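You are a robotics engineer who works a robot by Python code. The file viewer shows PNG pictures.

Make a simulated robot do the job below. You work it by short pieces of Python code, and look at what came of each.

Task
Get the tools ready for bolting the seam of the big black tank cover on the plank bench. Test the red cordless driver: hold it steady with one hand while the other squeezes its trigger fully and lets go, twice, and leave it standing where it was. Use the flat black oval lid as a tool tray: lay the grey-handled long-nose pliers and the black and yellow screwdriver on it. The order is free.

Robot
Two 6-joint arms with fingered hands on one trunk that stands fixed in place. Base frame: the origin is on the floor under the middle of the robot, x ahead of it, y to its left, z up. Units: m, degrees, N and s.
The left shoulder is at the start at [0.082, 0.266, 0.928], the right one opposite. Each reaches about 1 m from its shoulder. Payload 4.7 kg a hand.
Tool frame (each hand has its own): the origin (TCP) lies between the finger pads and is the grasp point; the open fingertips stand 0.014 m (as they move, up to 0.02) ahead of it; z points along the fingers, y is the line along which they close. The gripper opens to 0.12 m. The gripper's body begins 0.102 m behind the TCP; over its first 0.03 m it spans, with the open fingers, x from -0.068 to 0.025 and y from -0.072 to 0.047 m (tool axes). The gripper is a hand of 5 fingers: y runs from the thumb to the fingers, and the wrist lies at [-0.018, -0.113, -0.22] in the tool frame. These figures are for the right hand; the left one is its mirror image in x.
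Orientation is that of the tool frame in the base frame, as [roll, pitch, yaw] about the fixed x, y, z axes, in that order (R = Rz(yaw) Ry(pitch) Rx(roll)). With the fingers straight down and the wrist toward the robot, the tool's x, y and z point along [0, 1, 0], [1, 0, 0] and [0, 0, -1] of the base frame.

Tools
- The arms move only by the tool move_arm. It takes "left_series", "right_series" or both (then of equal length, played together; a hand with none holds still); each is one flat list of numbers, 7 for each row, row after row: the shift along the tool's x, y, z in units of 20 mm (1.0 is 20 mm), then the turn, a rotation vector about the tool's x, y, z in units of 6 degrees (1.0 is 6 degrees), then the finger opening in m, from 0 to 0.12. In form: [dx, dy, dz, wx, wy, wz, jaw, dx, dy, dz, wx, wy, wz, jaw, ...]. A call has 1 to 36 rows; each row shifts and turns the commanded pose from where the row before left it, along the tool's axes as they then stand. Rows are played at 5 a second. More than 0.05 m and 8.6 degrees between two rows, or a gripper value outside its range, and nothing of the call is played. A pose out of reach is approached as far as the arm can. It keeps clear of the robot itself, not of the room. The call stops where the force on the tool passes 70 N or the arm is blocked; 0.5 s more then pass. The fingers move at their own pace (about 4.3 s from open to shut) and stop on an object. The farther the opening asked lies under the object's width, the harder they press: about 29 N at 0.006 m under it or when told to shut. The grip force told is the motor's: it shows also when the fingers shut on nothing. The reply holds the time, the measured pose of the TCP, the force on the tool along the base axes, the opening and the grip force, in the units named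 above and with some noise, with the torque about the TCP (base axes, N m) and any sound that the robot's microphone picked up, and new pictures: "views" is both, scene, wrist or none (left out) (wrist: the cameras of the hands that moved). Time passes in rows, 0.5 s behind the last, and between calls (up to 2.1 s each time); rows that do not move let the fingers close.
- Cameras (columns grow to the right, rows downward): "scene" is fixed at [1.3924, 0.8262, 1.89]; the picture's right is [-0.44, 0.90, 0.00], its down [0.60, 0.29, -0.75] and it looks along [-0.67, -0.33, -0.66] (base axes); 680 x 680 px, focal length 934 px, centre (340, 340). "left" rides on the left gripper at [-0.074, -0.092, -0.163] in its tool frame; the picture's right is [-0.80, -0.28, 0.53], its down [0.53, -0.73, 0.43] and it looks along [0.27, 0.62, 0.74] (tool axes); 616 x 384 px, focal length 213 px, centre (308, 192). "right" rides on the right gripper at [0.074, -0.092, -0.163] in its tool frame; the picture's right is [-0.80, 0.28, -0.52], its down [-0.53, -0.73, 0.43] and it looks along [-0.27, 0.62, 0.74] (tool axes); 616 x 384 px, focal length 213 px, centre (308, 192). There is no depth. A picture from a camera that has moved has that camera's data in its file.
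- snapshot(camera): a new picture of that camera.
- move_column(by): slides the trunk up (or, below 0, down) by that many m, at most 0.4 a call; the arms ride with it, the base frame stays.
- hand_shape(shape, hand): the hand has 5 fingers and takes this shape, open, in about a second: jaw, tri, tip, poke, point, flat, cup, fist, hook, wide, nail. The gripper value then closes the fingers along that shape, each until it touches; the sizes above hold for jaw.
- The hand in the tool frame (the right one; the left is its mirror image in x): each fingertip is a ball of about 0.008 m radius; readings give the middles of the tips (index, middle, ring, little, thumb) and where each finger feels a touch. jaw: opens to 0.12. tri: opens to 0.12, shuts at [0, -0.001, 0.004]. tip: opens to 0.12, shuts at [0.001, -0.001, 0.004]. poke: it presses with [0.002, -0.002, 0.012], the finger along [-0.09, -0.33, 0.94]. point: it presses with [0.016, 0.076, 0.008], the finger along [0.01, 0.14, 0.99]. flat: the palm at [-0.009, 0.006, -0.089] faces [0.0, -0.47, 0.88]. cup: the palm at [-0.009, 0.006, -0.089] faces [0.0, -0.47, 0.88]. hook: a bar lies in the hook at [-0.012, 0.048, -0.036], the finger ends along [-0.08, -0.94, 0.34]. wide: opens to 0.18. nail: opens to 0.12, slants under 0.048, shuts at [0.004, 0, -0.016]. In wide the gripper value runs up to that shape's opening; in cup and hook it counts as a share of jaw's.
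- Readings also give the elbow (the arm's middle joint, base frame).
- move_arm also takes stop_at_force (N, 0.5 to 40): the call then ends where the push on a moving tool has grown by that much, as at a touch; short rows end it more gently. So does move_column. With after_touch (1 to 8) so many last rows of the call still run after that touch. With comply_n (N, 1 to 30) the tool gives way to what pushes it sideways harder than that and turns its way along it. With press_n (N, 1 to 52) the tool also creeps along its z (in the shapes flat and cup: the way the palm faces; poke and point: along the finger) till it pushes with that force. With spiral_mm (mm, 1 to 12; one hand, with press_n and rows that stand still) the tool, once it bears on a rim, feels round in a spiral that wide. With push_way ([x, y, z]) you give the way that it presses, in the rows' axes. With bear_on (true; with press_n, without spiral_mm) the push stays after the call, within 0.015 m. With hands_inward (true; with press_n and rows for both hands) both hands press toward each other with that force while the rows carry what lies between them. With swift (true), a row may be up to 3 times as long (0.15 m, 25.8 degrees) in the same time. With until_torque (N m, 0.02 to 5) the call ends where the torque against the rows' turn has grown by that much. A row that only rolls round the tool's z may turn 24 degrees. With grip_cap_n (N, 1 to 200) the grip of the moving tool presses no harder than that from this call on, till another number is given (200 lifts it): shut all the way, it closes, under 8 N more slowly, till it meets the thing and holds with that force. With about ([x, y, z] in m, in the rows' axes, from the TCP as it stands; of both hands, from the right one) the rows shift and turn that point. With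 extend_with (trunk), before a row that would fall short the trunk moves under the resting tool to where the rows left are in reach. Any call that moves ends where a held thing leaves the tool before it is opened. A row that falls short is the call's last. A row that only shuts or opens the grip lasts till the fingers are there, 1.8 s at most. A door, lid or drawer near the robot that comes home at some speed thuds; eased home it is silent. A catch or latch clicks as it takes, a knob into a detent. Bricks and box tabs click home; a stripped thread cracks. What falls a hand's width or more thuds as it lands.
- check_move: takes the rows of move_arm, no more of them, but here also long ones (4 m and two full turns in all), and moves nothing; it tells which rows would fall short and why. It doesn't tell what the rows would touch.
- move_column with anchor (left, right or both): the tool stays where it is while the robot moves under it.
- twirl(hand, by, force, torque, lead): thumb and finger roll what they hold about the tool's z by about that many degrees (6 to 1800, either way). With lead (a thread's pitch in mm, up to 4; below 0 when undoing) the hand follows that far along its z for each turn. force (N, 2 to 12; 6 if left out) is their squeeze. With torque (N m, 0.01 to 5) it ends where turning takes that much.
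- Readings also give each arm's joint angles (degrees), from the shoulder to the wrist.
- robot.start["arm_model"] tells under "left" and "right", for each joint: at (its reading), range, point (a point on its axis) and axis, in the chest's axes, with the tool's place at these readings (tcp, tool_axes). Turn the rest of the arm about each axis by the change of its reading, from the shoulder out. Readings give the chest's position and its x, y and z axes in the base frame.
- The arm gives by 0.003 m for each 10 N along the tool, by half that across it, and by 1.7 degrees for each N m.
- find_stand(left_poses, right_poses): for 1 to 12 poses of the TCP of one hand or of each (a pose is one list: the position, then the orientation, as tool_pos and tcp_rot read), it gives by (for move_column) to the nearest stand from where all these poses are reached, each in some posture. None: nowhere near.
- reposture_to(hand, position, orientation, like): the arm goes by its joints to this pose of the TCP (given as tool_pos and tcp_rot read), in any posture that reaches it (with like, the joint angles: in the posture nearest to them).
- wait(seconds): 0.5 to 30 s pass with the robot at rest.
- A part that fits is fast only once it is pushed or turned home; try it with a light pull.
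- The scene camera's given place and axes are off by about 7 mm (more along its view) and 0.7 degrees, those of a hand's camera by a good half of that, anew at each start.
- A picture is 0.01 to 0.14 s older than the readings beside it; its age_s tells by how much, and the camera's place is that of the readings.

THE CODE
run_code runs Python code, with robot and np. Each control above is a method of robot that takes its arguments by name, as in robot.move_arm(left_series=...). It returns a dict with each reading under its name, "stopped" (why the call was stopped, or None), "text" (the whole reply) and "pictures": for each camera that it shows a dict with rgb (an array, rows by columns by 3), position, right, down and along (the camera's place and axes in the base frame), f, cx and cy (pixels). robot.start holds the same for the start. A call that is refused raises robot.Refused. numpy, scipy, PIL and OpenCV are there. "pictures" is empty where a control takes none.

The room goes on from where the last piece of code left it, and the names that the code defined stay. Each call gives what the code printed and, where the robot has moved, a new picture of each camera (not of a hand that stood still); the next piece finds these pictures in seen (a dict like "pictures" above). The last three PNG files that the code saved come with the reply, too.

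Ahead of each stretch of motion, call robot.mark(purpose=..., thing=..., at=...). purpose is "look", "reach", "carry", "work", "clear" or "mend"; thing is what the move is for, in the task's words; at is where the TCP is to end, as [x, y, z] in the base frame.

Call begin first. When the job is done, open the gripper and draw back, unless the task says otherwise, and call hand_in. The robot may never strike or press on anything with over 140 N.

Request:
begin()

```text
The code runs in /workdir/runs/start0.
t: 0.0
left_tool_pos: [0.4033, 0.463, 1.1286]
left_tcp_rot: [-179.9, 0.0, 90.1]
left_force: [-0.2, -0.7, 0.1]
left_ft_torque: [0.01, -0.01, 0.0]
left_grip_width: 0.1194
left_grip_force: 0.1
left_shape: jaw
left_fingertips: [[-0.007, 0.0684, 0.0041], [0.0121, 0.0679, 0.005], [0.0327, 0.069, -0.0001], [0.0509, 0.0675, -0.0224], [0.0001, -0.0691, 0.0032]]
left_joint angles: [32.5, 135.8, 0.0, 105.2, 130.1, -74.3, 20.7]
left_elbow: [-0.0011, 0.5683, 1.2224]
right_tool_pos: [0.6919, 0.1111, 1.1577]
right_tcp_rot: [-179.9, 0.1, 90.0]
right_force: [0.1, -0.3, -0.1]
right_ft_torque: [-0.01, 0.01, 0.03]
right_grip_width: 0.1194
right_grip_force: 0.0
right_shape: jaw
right_fingertips: [[0.0073, 0.0679, 0.0039], [-0.0129, 0.068, 0.0055], [-0.033, 0.0694, 0.0005], [-0.0513, 0.0675, -0.0223], [0.0007, -0.0686, 0.0025]]
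right_joint angles: [118.5, 0.1, 0.0, 39.8, 11.3, -115.9, 32.7]
right_elbow: [0.4312, -0.0726, 1.1314]
trunk travel left (down, up): [-0.402, 0.538]
chest position: [0.0035, 0.0022, 0.9255]
chest axes: [[1.0, -0.0002, -0.0032], [0.0002, 1.0, -0.0026], [0.0032, 0.0026, 1.0]]
at 0 s; pictures: scene, right, left
```

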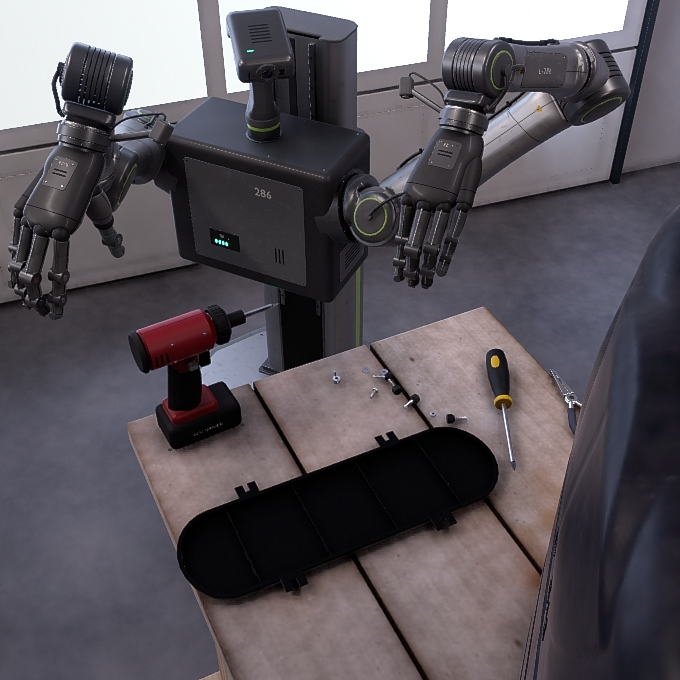

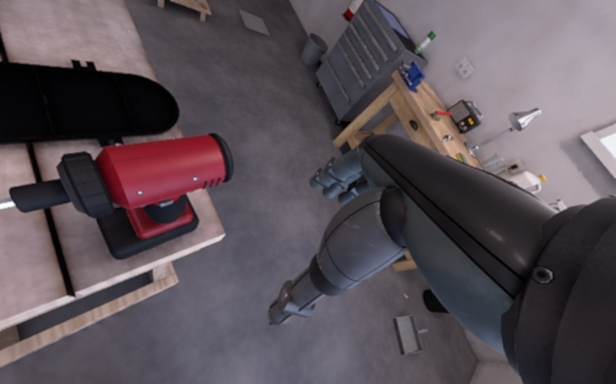

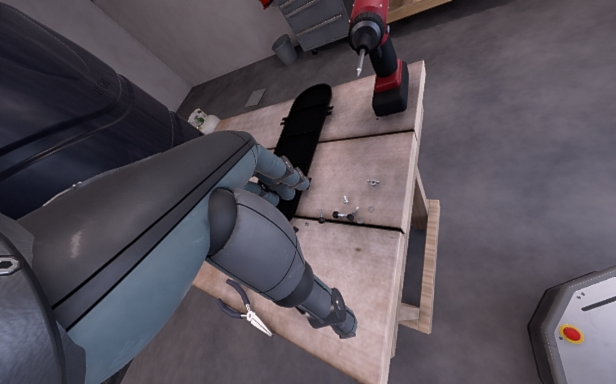

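```python
import numpy as np, cv2
from PIL import Image
print(robot.start.keys())
for k,v in robot.start.items():
    if k not in('pictures','text'): print(k,v)
for k,p in robot.start['pictures'].items():
    print(k,{a:(b if a!='rgb' else b.shape) for a,b in p.items()})
P0=robot.start['pictures']
for k,p in P0.items():
    im=Image.fromarray(p['rgb']); im.resize((im.width*2,im.height*2),Image.LANCZOS).save(f'{k}0.png')
```

```text
dict_keys(['stopped', 'text', 't', 'left_tool_pos', 'left_tcp_rot', 'left_force', 'left_ft_torque', 'left_grip_width', 'left_grip_force', 'left_shape', 'left_fingertips', 'left_joint angles', 'left_elbow', 'right_tool_pos', 'right_tcp_rot', 'right_force', 'right_ft_torque', 'right_grip_width', 'right_grip_force', 'right_shape', 'right_fingertips', 'right_joint angles', 'right_elbow', 'trunk travel left (down, up)', 'chest position', 'chest axes', 'pictures', 'arm_model'])
stopped None
t 0.0
left_tool_pos [0.4033, 0.463, 1.1286]
left_tcp_rot [-179.9, 0.0, 90.1]
left_force [-0.2, -0.7, 0.1]
left_ft_torque [0.01, -0.01, 0.0]
left_grip_width 0.1194
left_grip_force 0.1
left_shape jaw
left_fingertips [[-0.007, 0.0684, 0.0041], [0.0121, 0.0679, 0.005], [0.0327, 0.069, -0.0001], [0.0509, 0.0675, -0.0224], [0.0001, -0.0691, 0.0032]]
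left_joint angles [32.5, 135.8, 0.0, 105.2, 130.1, -74.3, 20.7]
left_elbow [-0.0011, 0.5683, 1.2224]
right_tool_pos [0.6919, 0.1111, 1.1577]
right_tcp_rot [-179.9, 0.1, 90.0]
right_force [0.1, -0.3, -0.1]
right_ft_torque [-0.01, 0.01, 0.03]
right_grip_width 0.1194
right_grip_force 0.0
right_shape jaw
right_fingertips [[0.0073, 0.0679, 0.0039], [-0.0129, 0.068, 0.0055], [-0.033, 0.0694, 0.0005], [-0.0513, 0.0675, -0.0223], [0.0007, -0.0686, 0.0025]]
right_joint angles [118.5, 0.1, 0.0, 39.8, 11.3, -115.9, 32.7]
right_elbow [0.4312, -0.0726, 1.1314]
trunk travel left (down, up) [-0.402, 0.538]
chest position [0.0035, 0.0022, 0.9255]
chest axes [[1.0, -0.0002, -0.0032], [0.0002, 1.0, -0.0026], [0.0032, 0.0026, 1.0]]
arm_model {'left': {'at': [32.54, 135.83, 0.0, 105.19, 130.09, -74.29, 20.73], 'range': [[-66.0, 170.0], [-23.0, 147.0], [0.0, 0.0], [2.0, 144.0], [-164.0, 164.0], [-115.0, 115.0], [-172.0, 172.0]], 'point': [[0.067, 0.1889, 0.001], [0.079, 0.2634, 0.0046], [0.0457, 0.3553, 0.0874], [-0.0047, 0.5645, 0.2973], [0.0861, 0.5498, 0.3562], [0.2813, 0.4738, 0.4291], [0.3146, 0.474, 0.3853]], 'axis': [[0.001, -0.9546, -0.298], [0.8413, -0.1603, 0.5162], [0.0, 0.0, 0.0], [0.4739, 0.678, -0.5619], [-0.88, 0.3427, -0.3288], [-0.282, -0.9341, -0.2189], [-0.6062, -0.0034, 0.7953]], 'slides': [False, False, False, False, False, False, False], 'tcp': [0.3959, 0.4569, 0.2093], 'tool_axes': [[0.0006, 1.0, 0.0047], [1.0, -0.0006, 0.0055], [0.0055, 0.0047, -1.0]]}, 'right': {'at': [118.45, 0.1, 0.0, 39.79, 11.34, -115.85, 32.74], 'range': [[-66.0, 170.0], [-23.0, 147.0], [0.0, 0.0], [2.0, 144.0], [-164.0, 164.0], [-115.0, 115.0], [-172.0, 172.0]], 'point': [[0.067, -0.1937, 0.0], [0.0866, -0.2596, 0.0314], [0.1941, -0.2065, 0.0765], [0.4294, -0.0743, 0.2089], [0.494, -0.0217, 0.2796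], [0.569, 0.0855, 0.4586], [0.6023, 0.0857, 0.4148]], 'axis': [[-0.0009, -0.9561, 0.293], [0.4791, -0.2576, -0.8391], [0.0, 0.0, 0.0], [0.2571, -0.8729, 0.4148], [0.3382, 0.4833, 0.8075], [0.43, -0.8426, 0.3242], [0.6059, 0.0031, -0.7956]], 'slides': [False, False, False, False, False, False, False], 'tcp': [0.6835, 0.1042, 0.2389], 'tool_axes': [[0.0003, 1.0, 0.0041], [1.0, -0.0004, 0.0051], [0.0051, 0.0041, -1.0]]}}
scene {'position': array([1.3924, 0.8262, 1.89  ]), 'right': array([-0.4359,  0.9   ,  0.    ]), 'down': array([ 0.5956,  0.2885, -0.7497]), 'along': array([-0.6747, -0.3268, -0.6618]), 'f': 934.1, 'cx': 340.0, 'cy': 340.0, 'age_s': 0.02, 'rgb': (680, 680, 3)}
right {'position': array([0.5989, 0.184 , 1.3209]), 'right': array([ 0.28  , -0.8026,  0.5268]), 'down': array([-0.7336, -0.5328, -0.4219]), 'along': array([ 0.6192, -0.2683, -0.7379]), 'f': 212.7, 'cx': 308.0, 'cy': 192.0, 'age_s': 0.034, 'rgb': (384, 616, 3)}
left {'position': array([0.3115, 0.3888, 1.2912]), 'right': array([-0.2804, -0.8043, -0.5238]), 'down': array([-0.7321,  0.5322, -0.4252]), 'along': array([ 0.6208,  0.2642, -0.7382]), 'f': 212.7, 'cx': 308.0, 'cy': 192.0, 'age_s': 0.032, 'rgb': (384, 616, 3)}
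at 0 s; pictures: scene0.png, right0.png, left0.png
```

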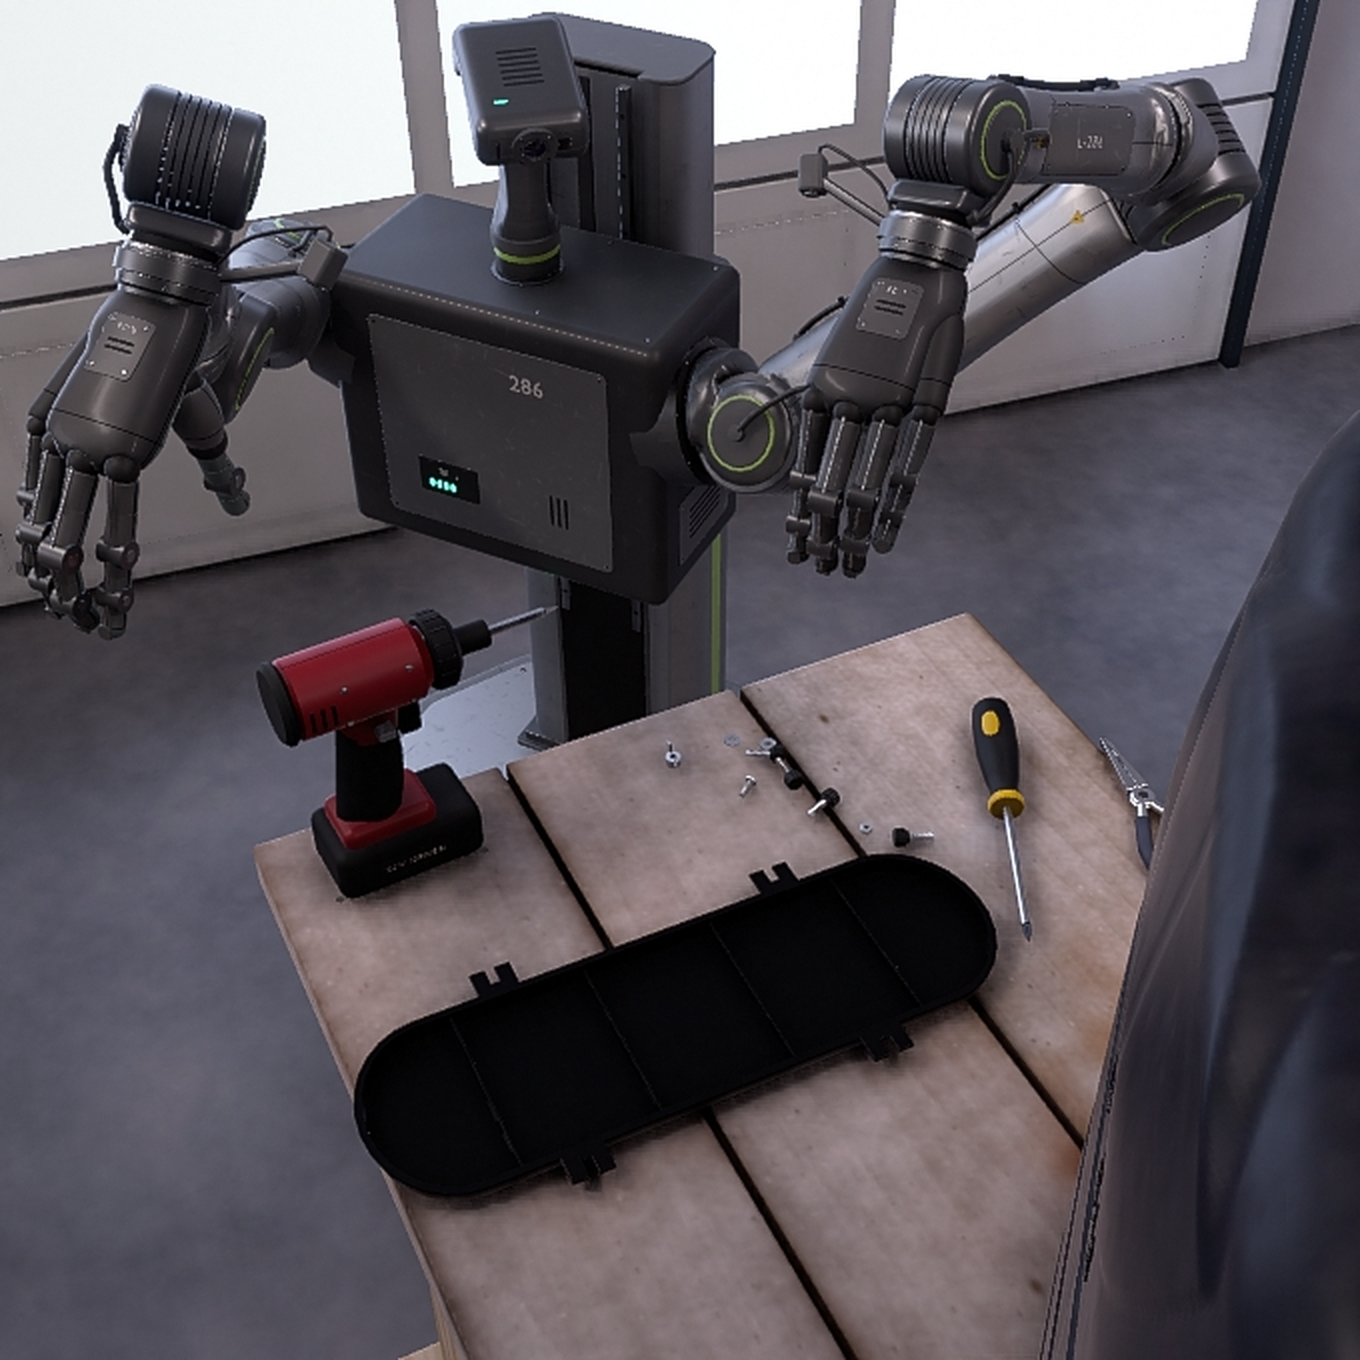

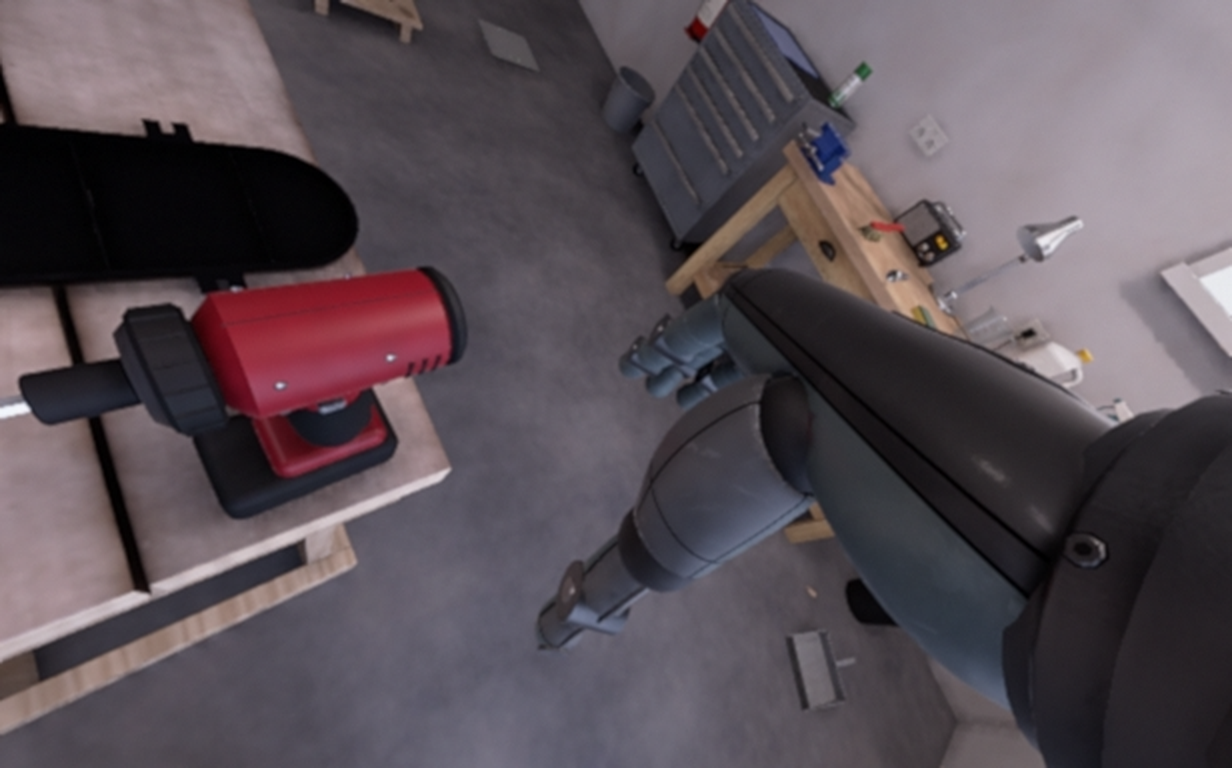

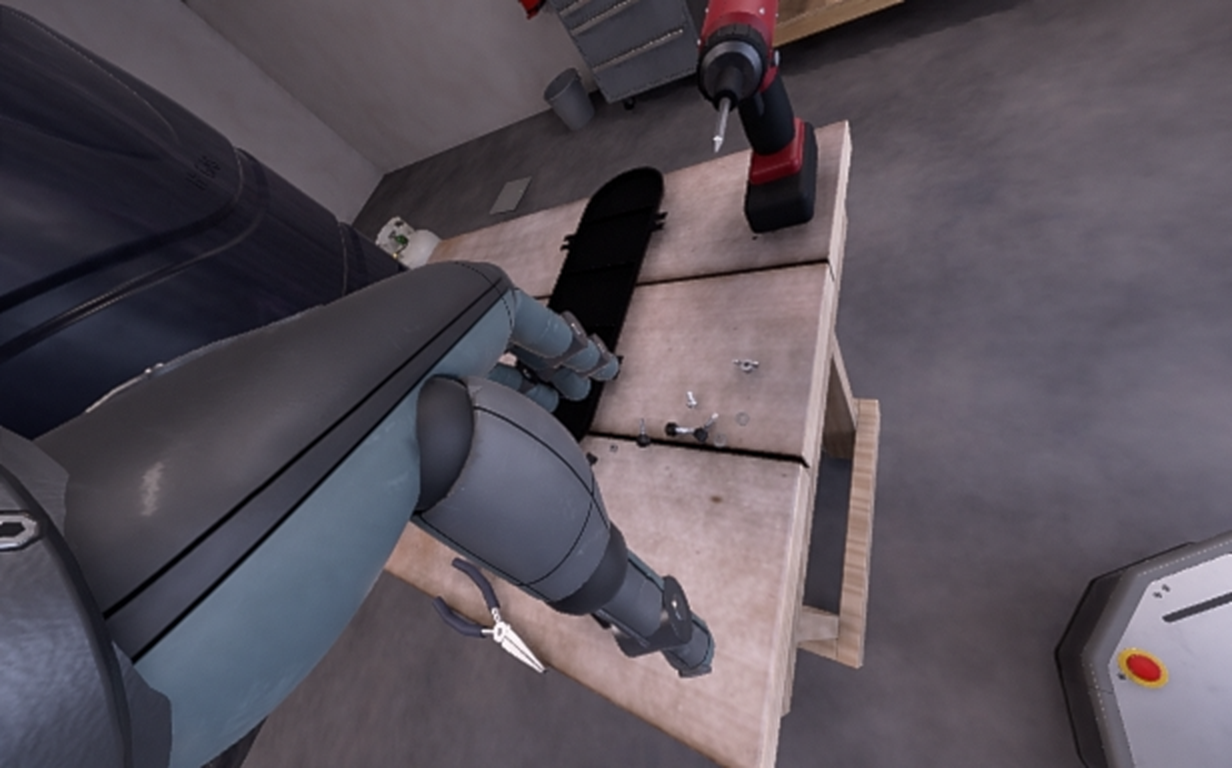

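```python
def ray(p,u,v):
    d=np.array(p['along'])+np.array(p['right'])*(u-p['cx'])/p['f']+np.array(p['down'])*(v-p['cy'])/p['f']
    return np.array(p['position'],float),d/np.linalg.norm(d)
def tri(*obs):
    A=np.zeros((3,3));b=np.zeros(3);rs=[]
    for p,u,v in obs:
        o,d=ray(p,u,v);M=np.eye(3)-np.outer(d,d);A+=M;b+=M@o;rs.append((o,M))
    x=np.linalg.solve(A,b)
    return x.round(4),[round(float(np.linalg.norm(M@(x-o))),4) for o,M in rs]
def onz(p,u,v,z):
    o,d=ray(p,u,v);return (o+d*(z-o[2])/d[2]).round(4)
def proj(p,X):
    d=np.array(X)-p['position'];z=d@p['along']
    return np.array([p['cx']+p['f']*(d@p['right'])/z,p['cy']+p['f']*(d@p['down'])/z])
def crop(p,x0,y0,x1,y1,s,name,gamma=1.0,grid=10,pts=None):
    a=p['rgb'][y0:y1,x0:x1].astype(float)/255
    a=(a**gamma*255).astype(np.uint8)
    a=cv2.resize(a,None,fx=s,fy=s,interpolation=cv2.INTER_CUBIC)
    a=np.ascontiguousarray(a)
    if grid:
        for x in range((x0//grid+1)*grid,x1,grid):
            X=int((x-x0)*s);cv2.line(a,(X,0),(X,8),(255,255,0),1)
            if x%(2*grid)==0: cv2.putText(a,str(x),(X-12,20),0,0.4,(255,255,0),1)
        for y in range((y0//grid+1)*grid,y1,grid):
            Y=int((y-y0)*s);cv2.line(a,(0,Y),(8,Y),(255,255,0),1)
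            if y%(2*grid)==0: cv2.putText(a,str(y),(10,Y+4),0,0.4,(255,255,0),1)
    if pts is not None:
        for X in pts:
            u,v=proj(p,X);cv2.circle(a,(int((u-x0)*s),int((v-y0)*s)),2,(0,255,0),-1)
    Image.fromarray(a).save(name)
S,R0,L0=P0['scene'],P0['right'],P0['left']
print('corner near right',tri((S,127.5,423.5),(R0,225,234),(L0,424,60.5)))
print('gap1',tri((S,252,383.5),(R0,72,295.5),(L0,414,130)))
print('gap2',tri((S,369,344),(L0,402.5,231.5)))
print('pliers tip',tri((S,550.5,369.5),(L0,272,335)))
print('pliers pivot',tri((S,570.5,398),(L0,251,316)))
print('bit tip',tri((S,279,304),(L0,358,76)))
crop(S,110,285,300,465,6,'a.png',0.6)
crop(S,460,330,620,490,6,'b.png',0.7)
crop(L0,330,0,440,130,8,'c.png',0.6)
```

```text
corner near right (array([0.7232, 0.1671, 0.9525]), [0.0085, 0.0078, 0.0031])
gap1 (array([0.581 , 0.2789, 0.9493]), [0.0118, 0.0089, 0.0039])
gap2 (array([0.4256, 0.3981, 0.9508]), [0.0079, 0.0079])
pliers tip (array([0.3718, 0.6662, 0.9568]), [0.0058, 0.0058])
pliers pivot (array([0.4159, 0.7082, 0.9563]), [0.0057, 0.0057])
bit tip (array([0.5723, 0.3348, 1.1163]), [0.0055, 0.0055])
at 0 s; pictures: a.png, b.png, c.png
```

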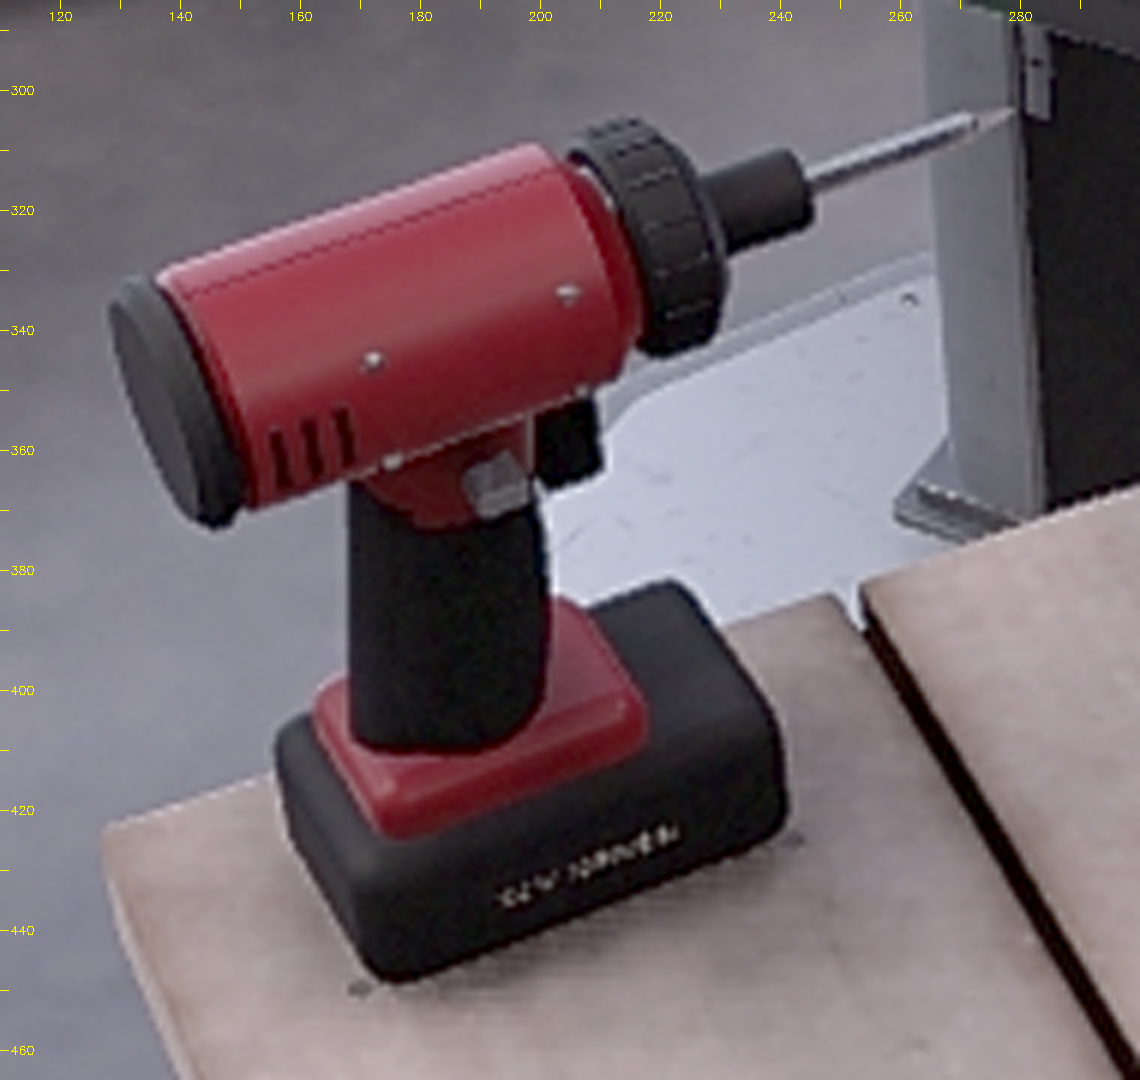

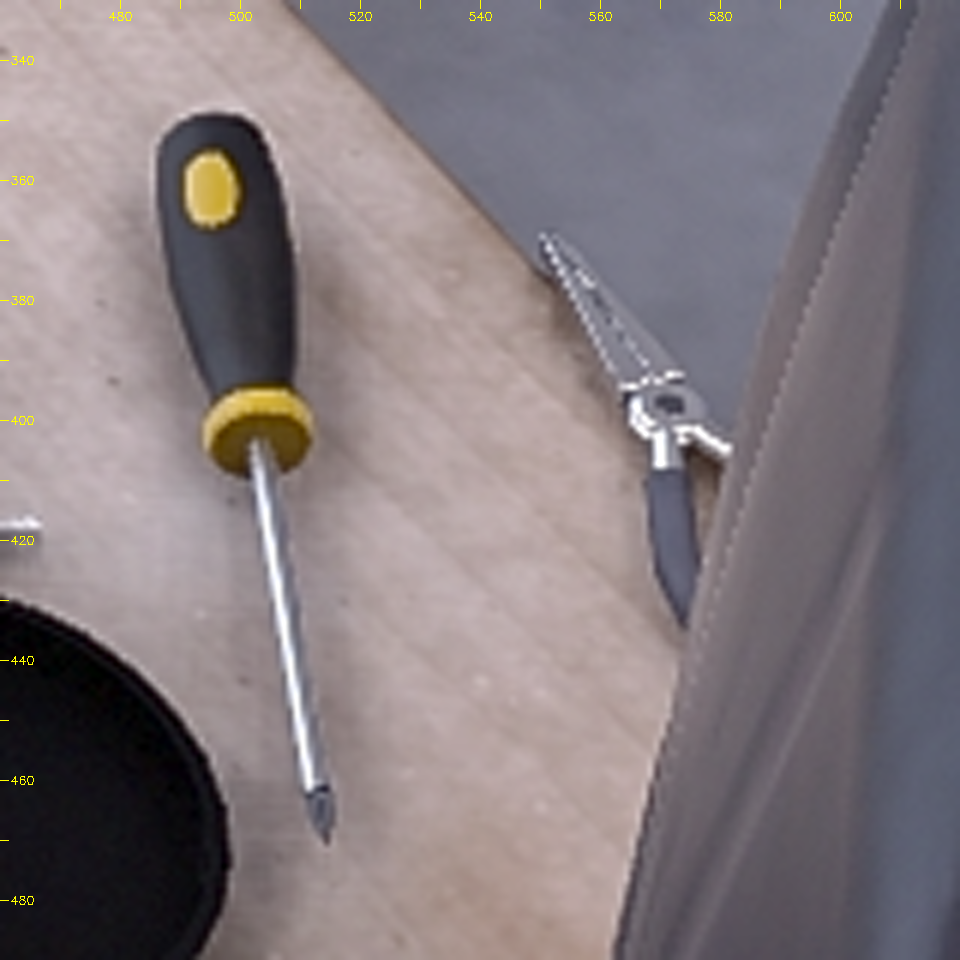

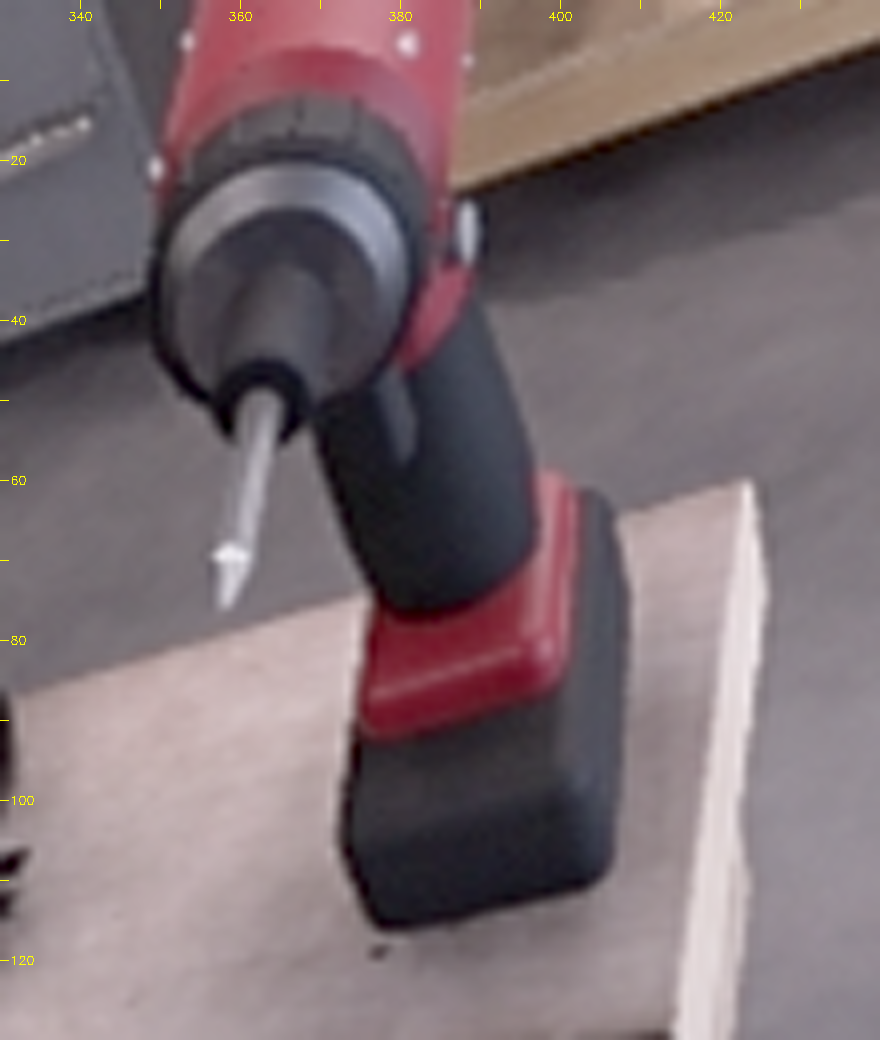

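```python
def snap(cam,n=4):
    ps=[]
    for i in range(n):
        r=robot.snapshot(camera=cam); ps.append(r['pictures'][cam])
    p=dict(ps[-1]);p['rgb']=np.mean([q['rgb'].astype(float) for q in ps],0).round().astype(np.uint8)
    for k in('position','right','down','along'): p[k]=np.mean([q[k] for q in ps],0)
    return p
r=robot.snapshot(camera='scene');print(r['text'])
S=snap('scene');R0=snap('right');L0=snap('left')
crop(S,320,320,500,450,7,'a.png',0.8)
crop(L0,280,160,420,250,9,'b.png',0.8)
crop(R0,0,40,250,320,5,'c.png',0.6)
```

```text
taken
at 0 s; pictures: a.png, b.png, c.png
```

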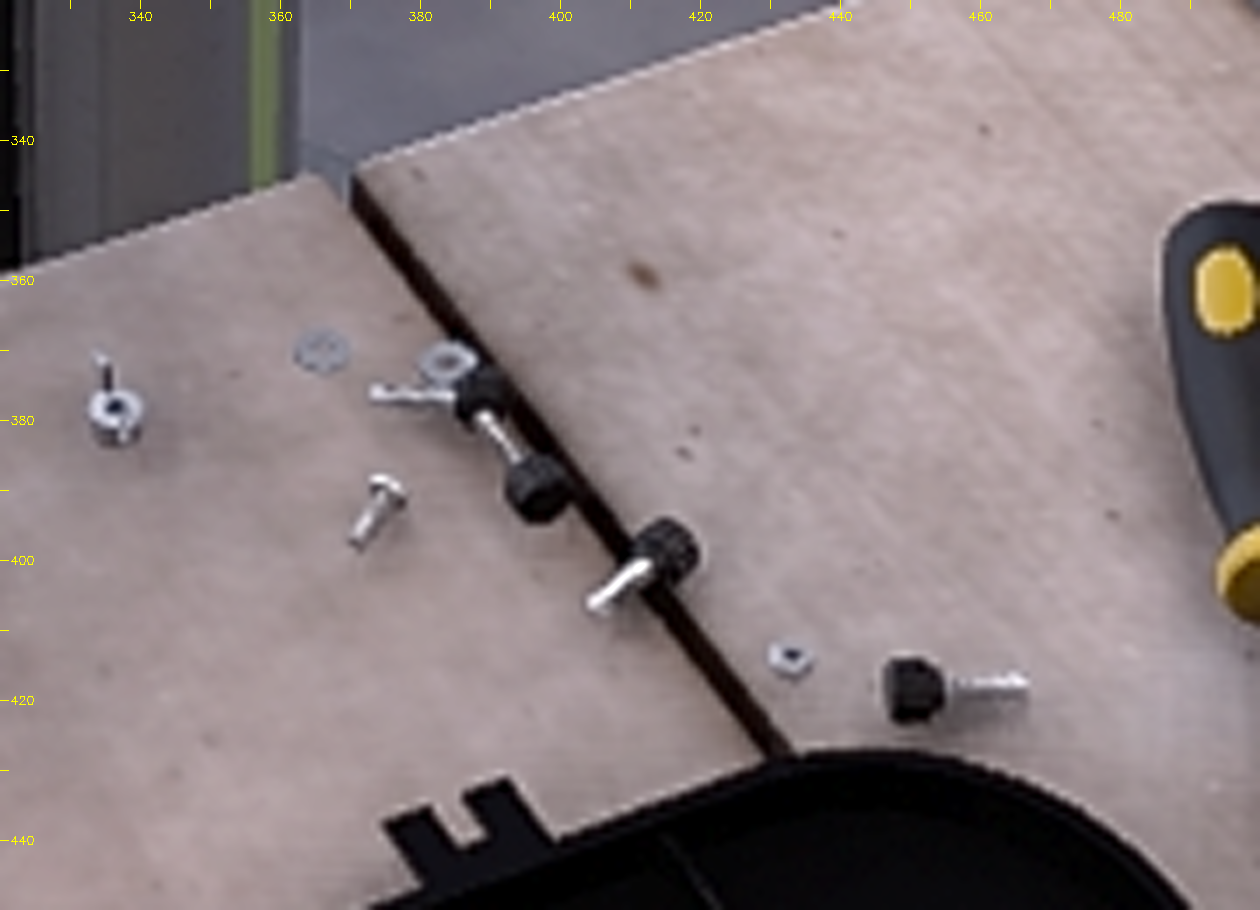

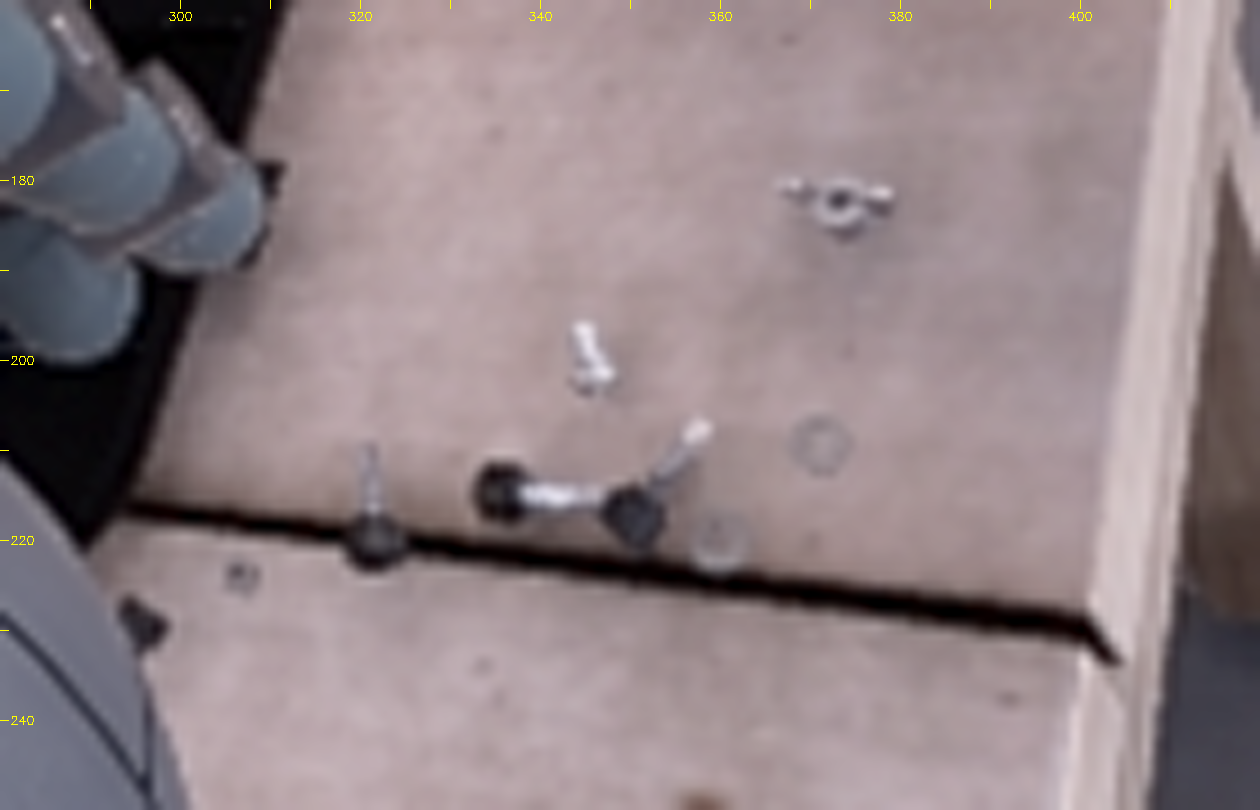

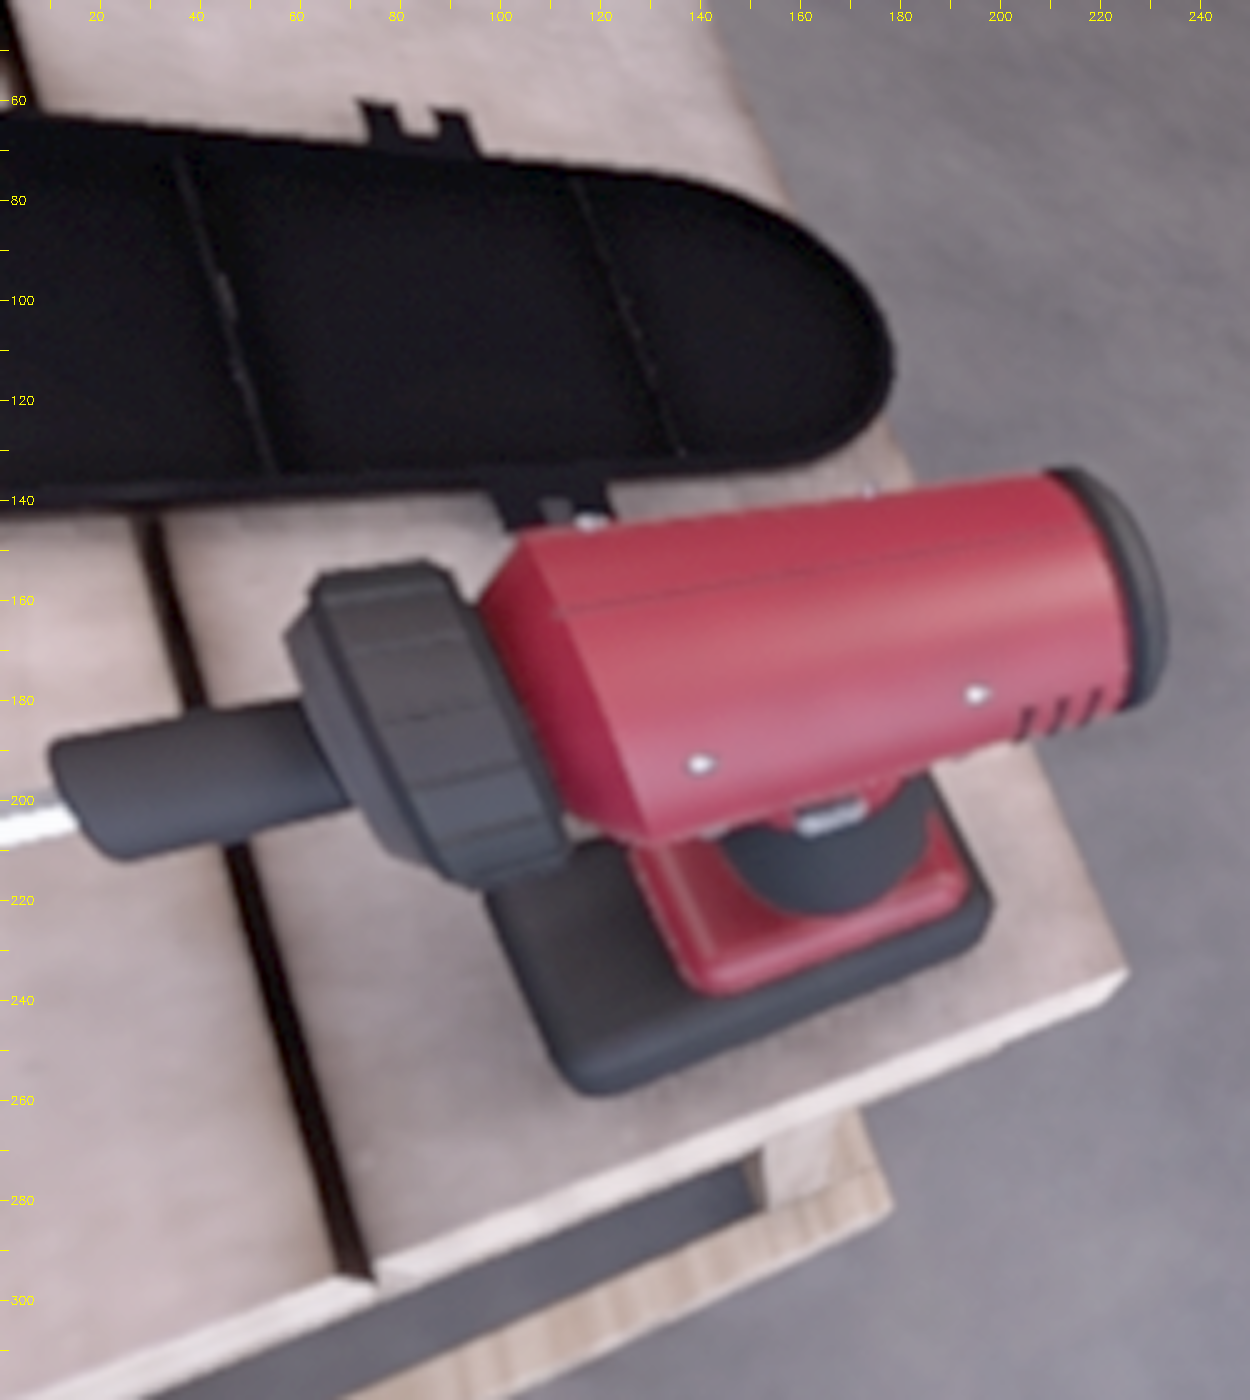

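```python
crop(S,160,410,520,620,4,'a.png',0.5)
crop(L0,260,50,440,160,8,'b.png',0.6)
crop(L0,180,230,420,384,6,'c.png',0.8)
```

```text
at 0 s; pictures: a.png, b.png, c.png
```

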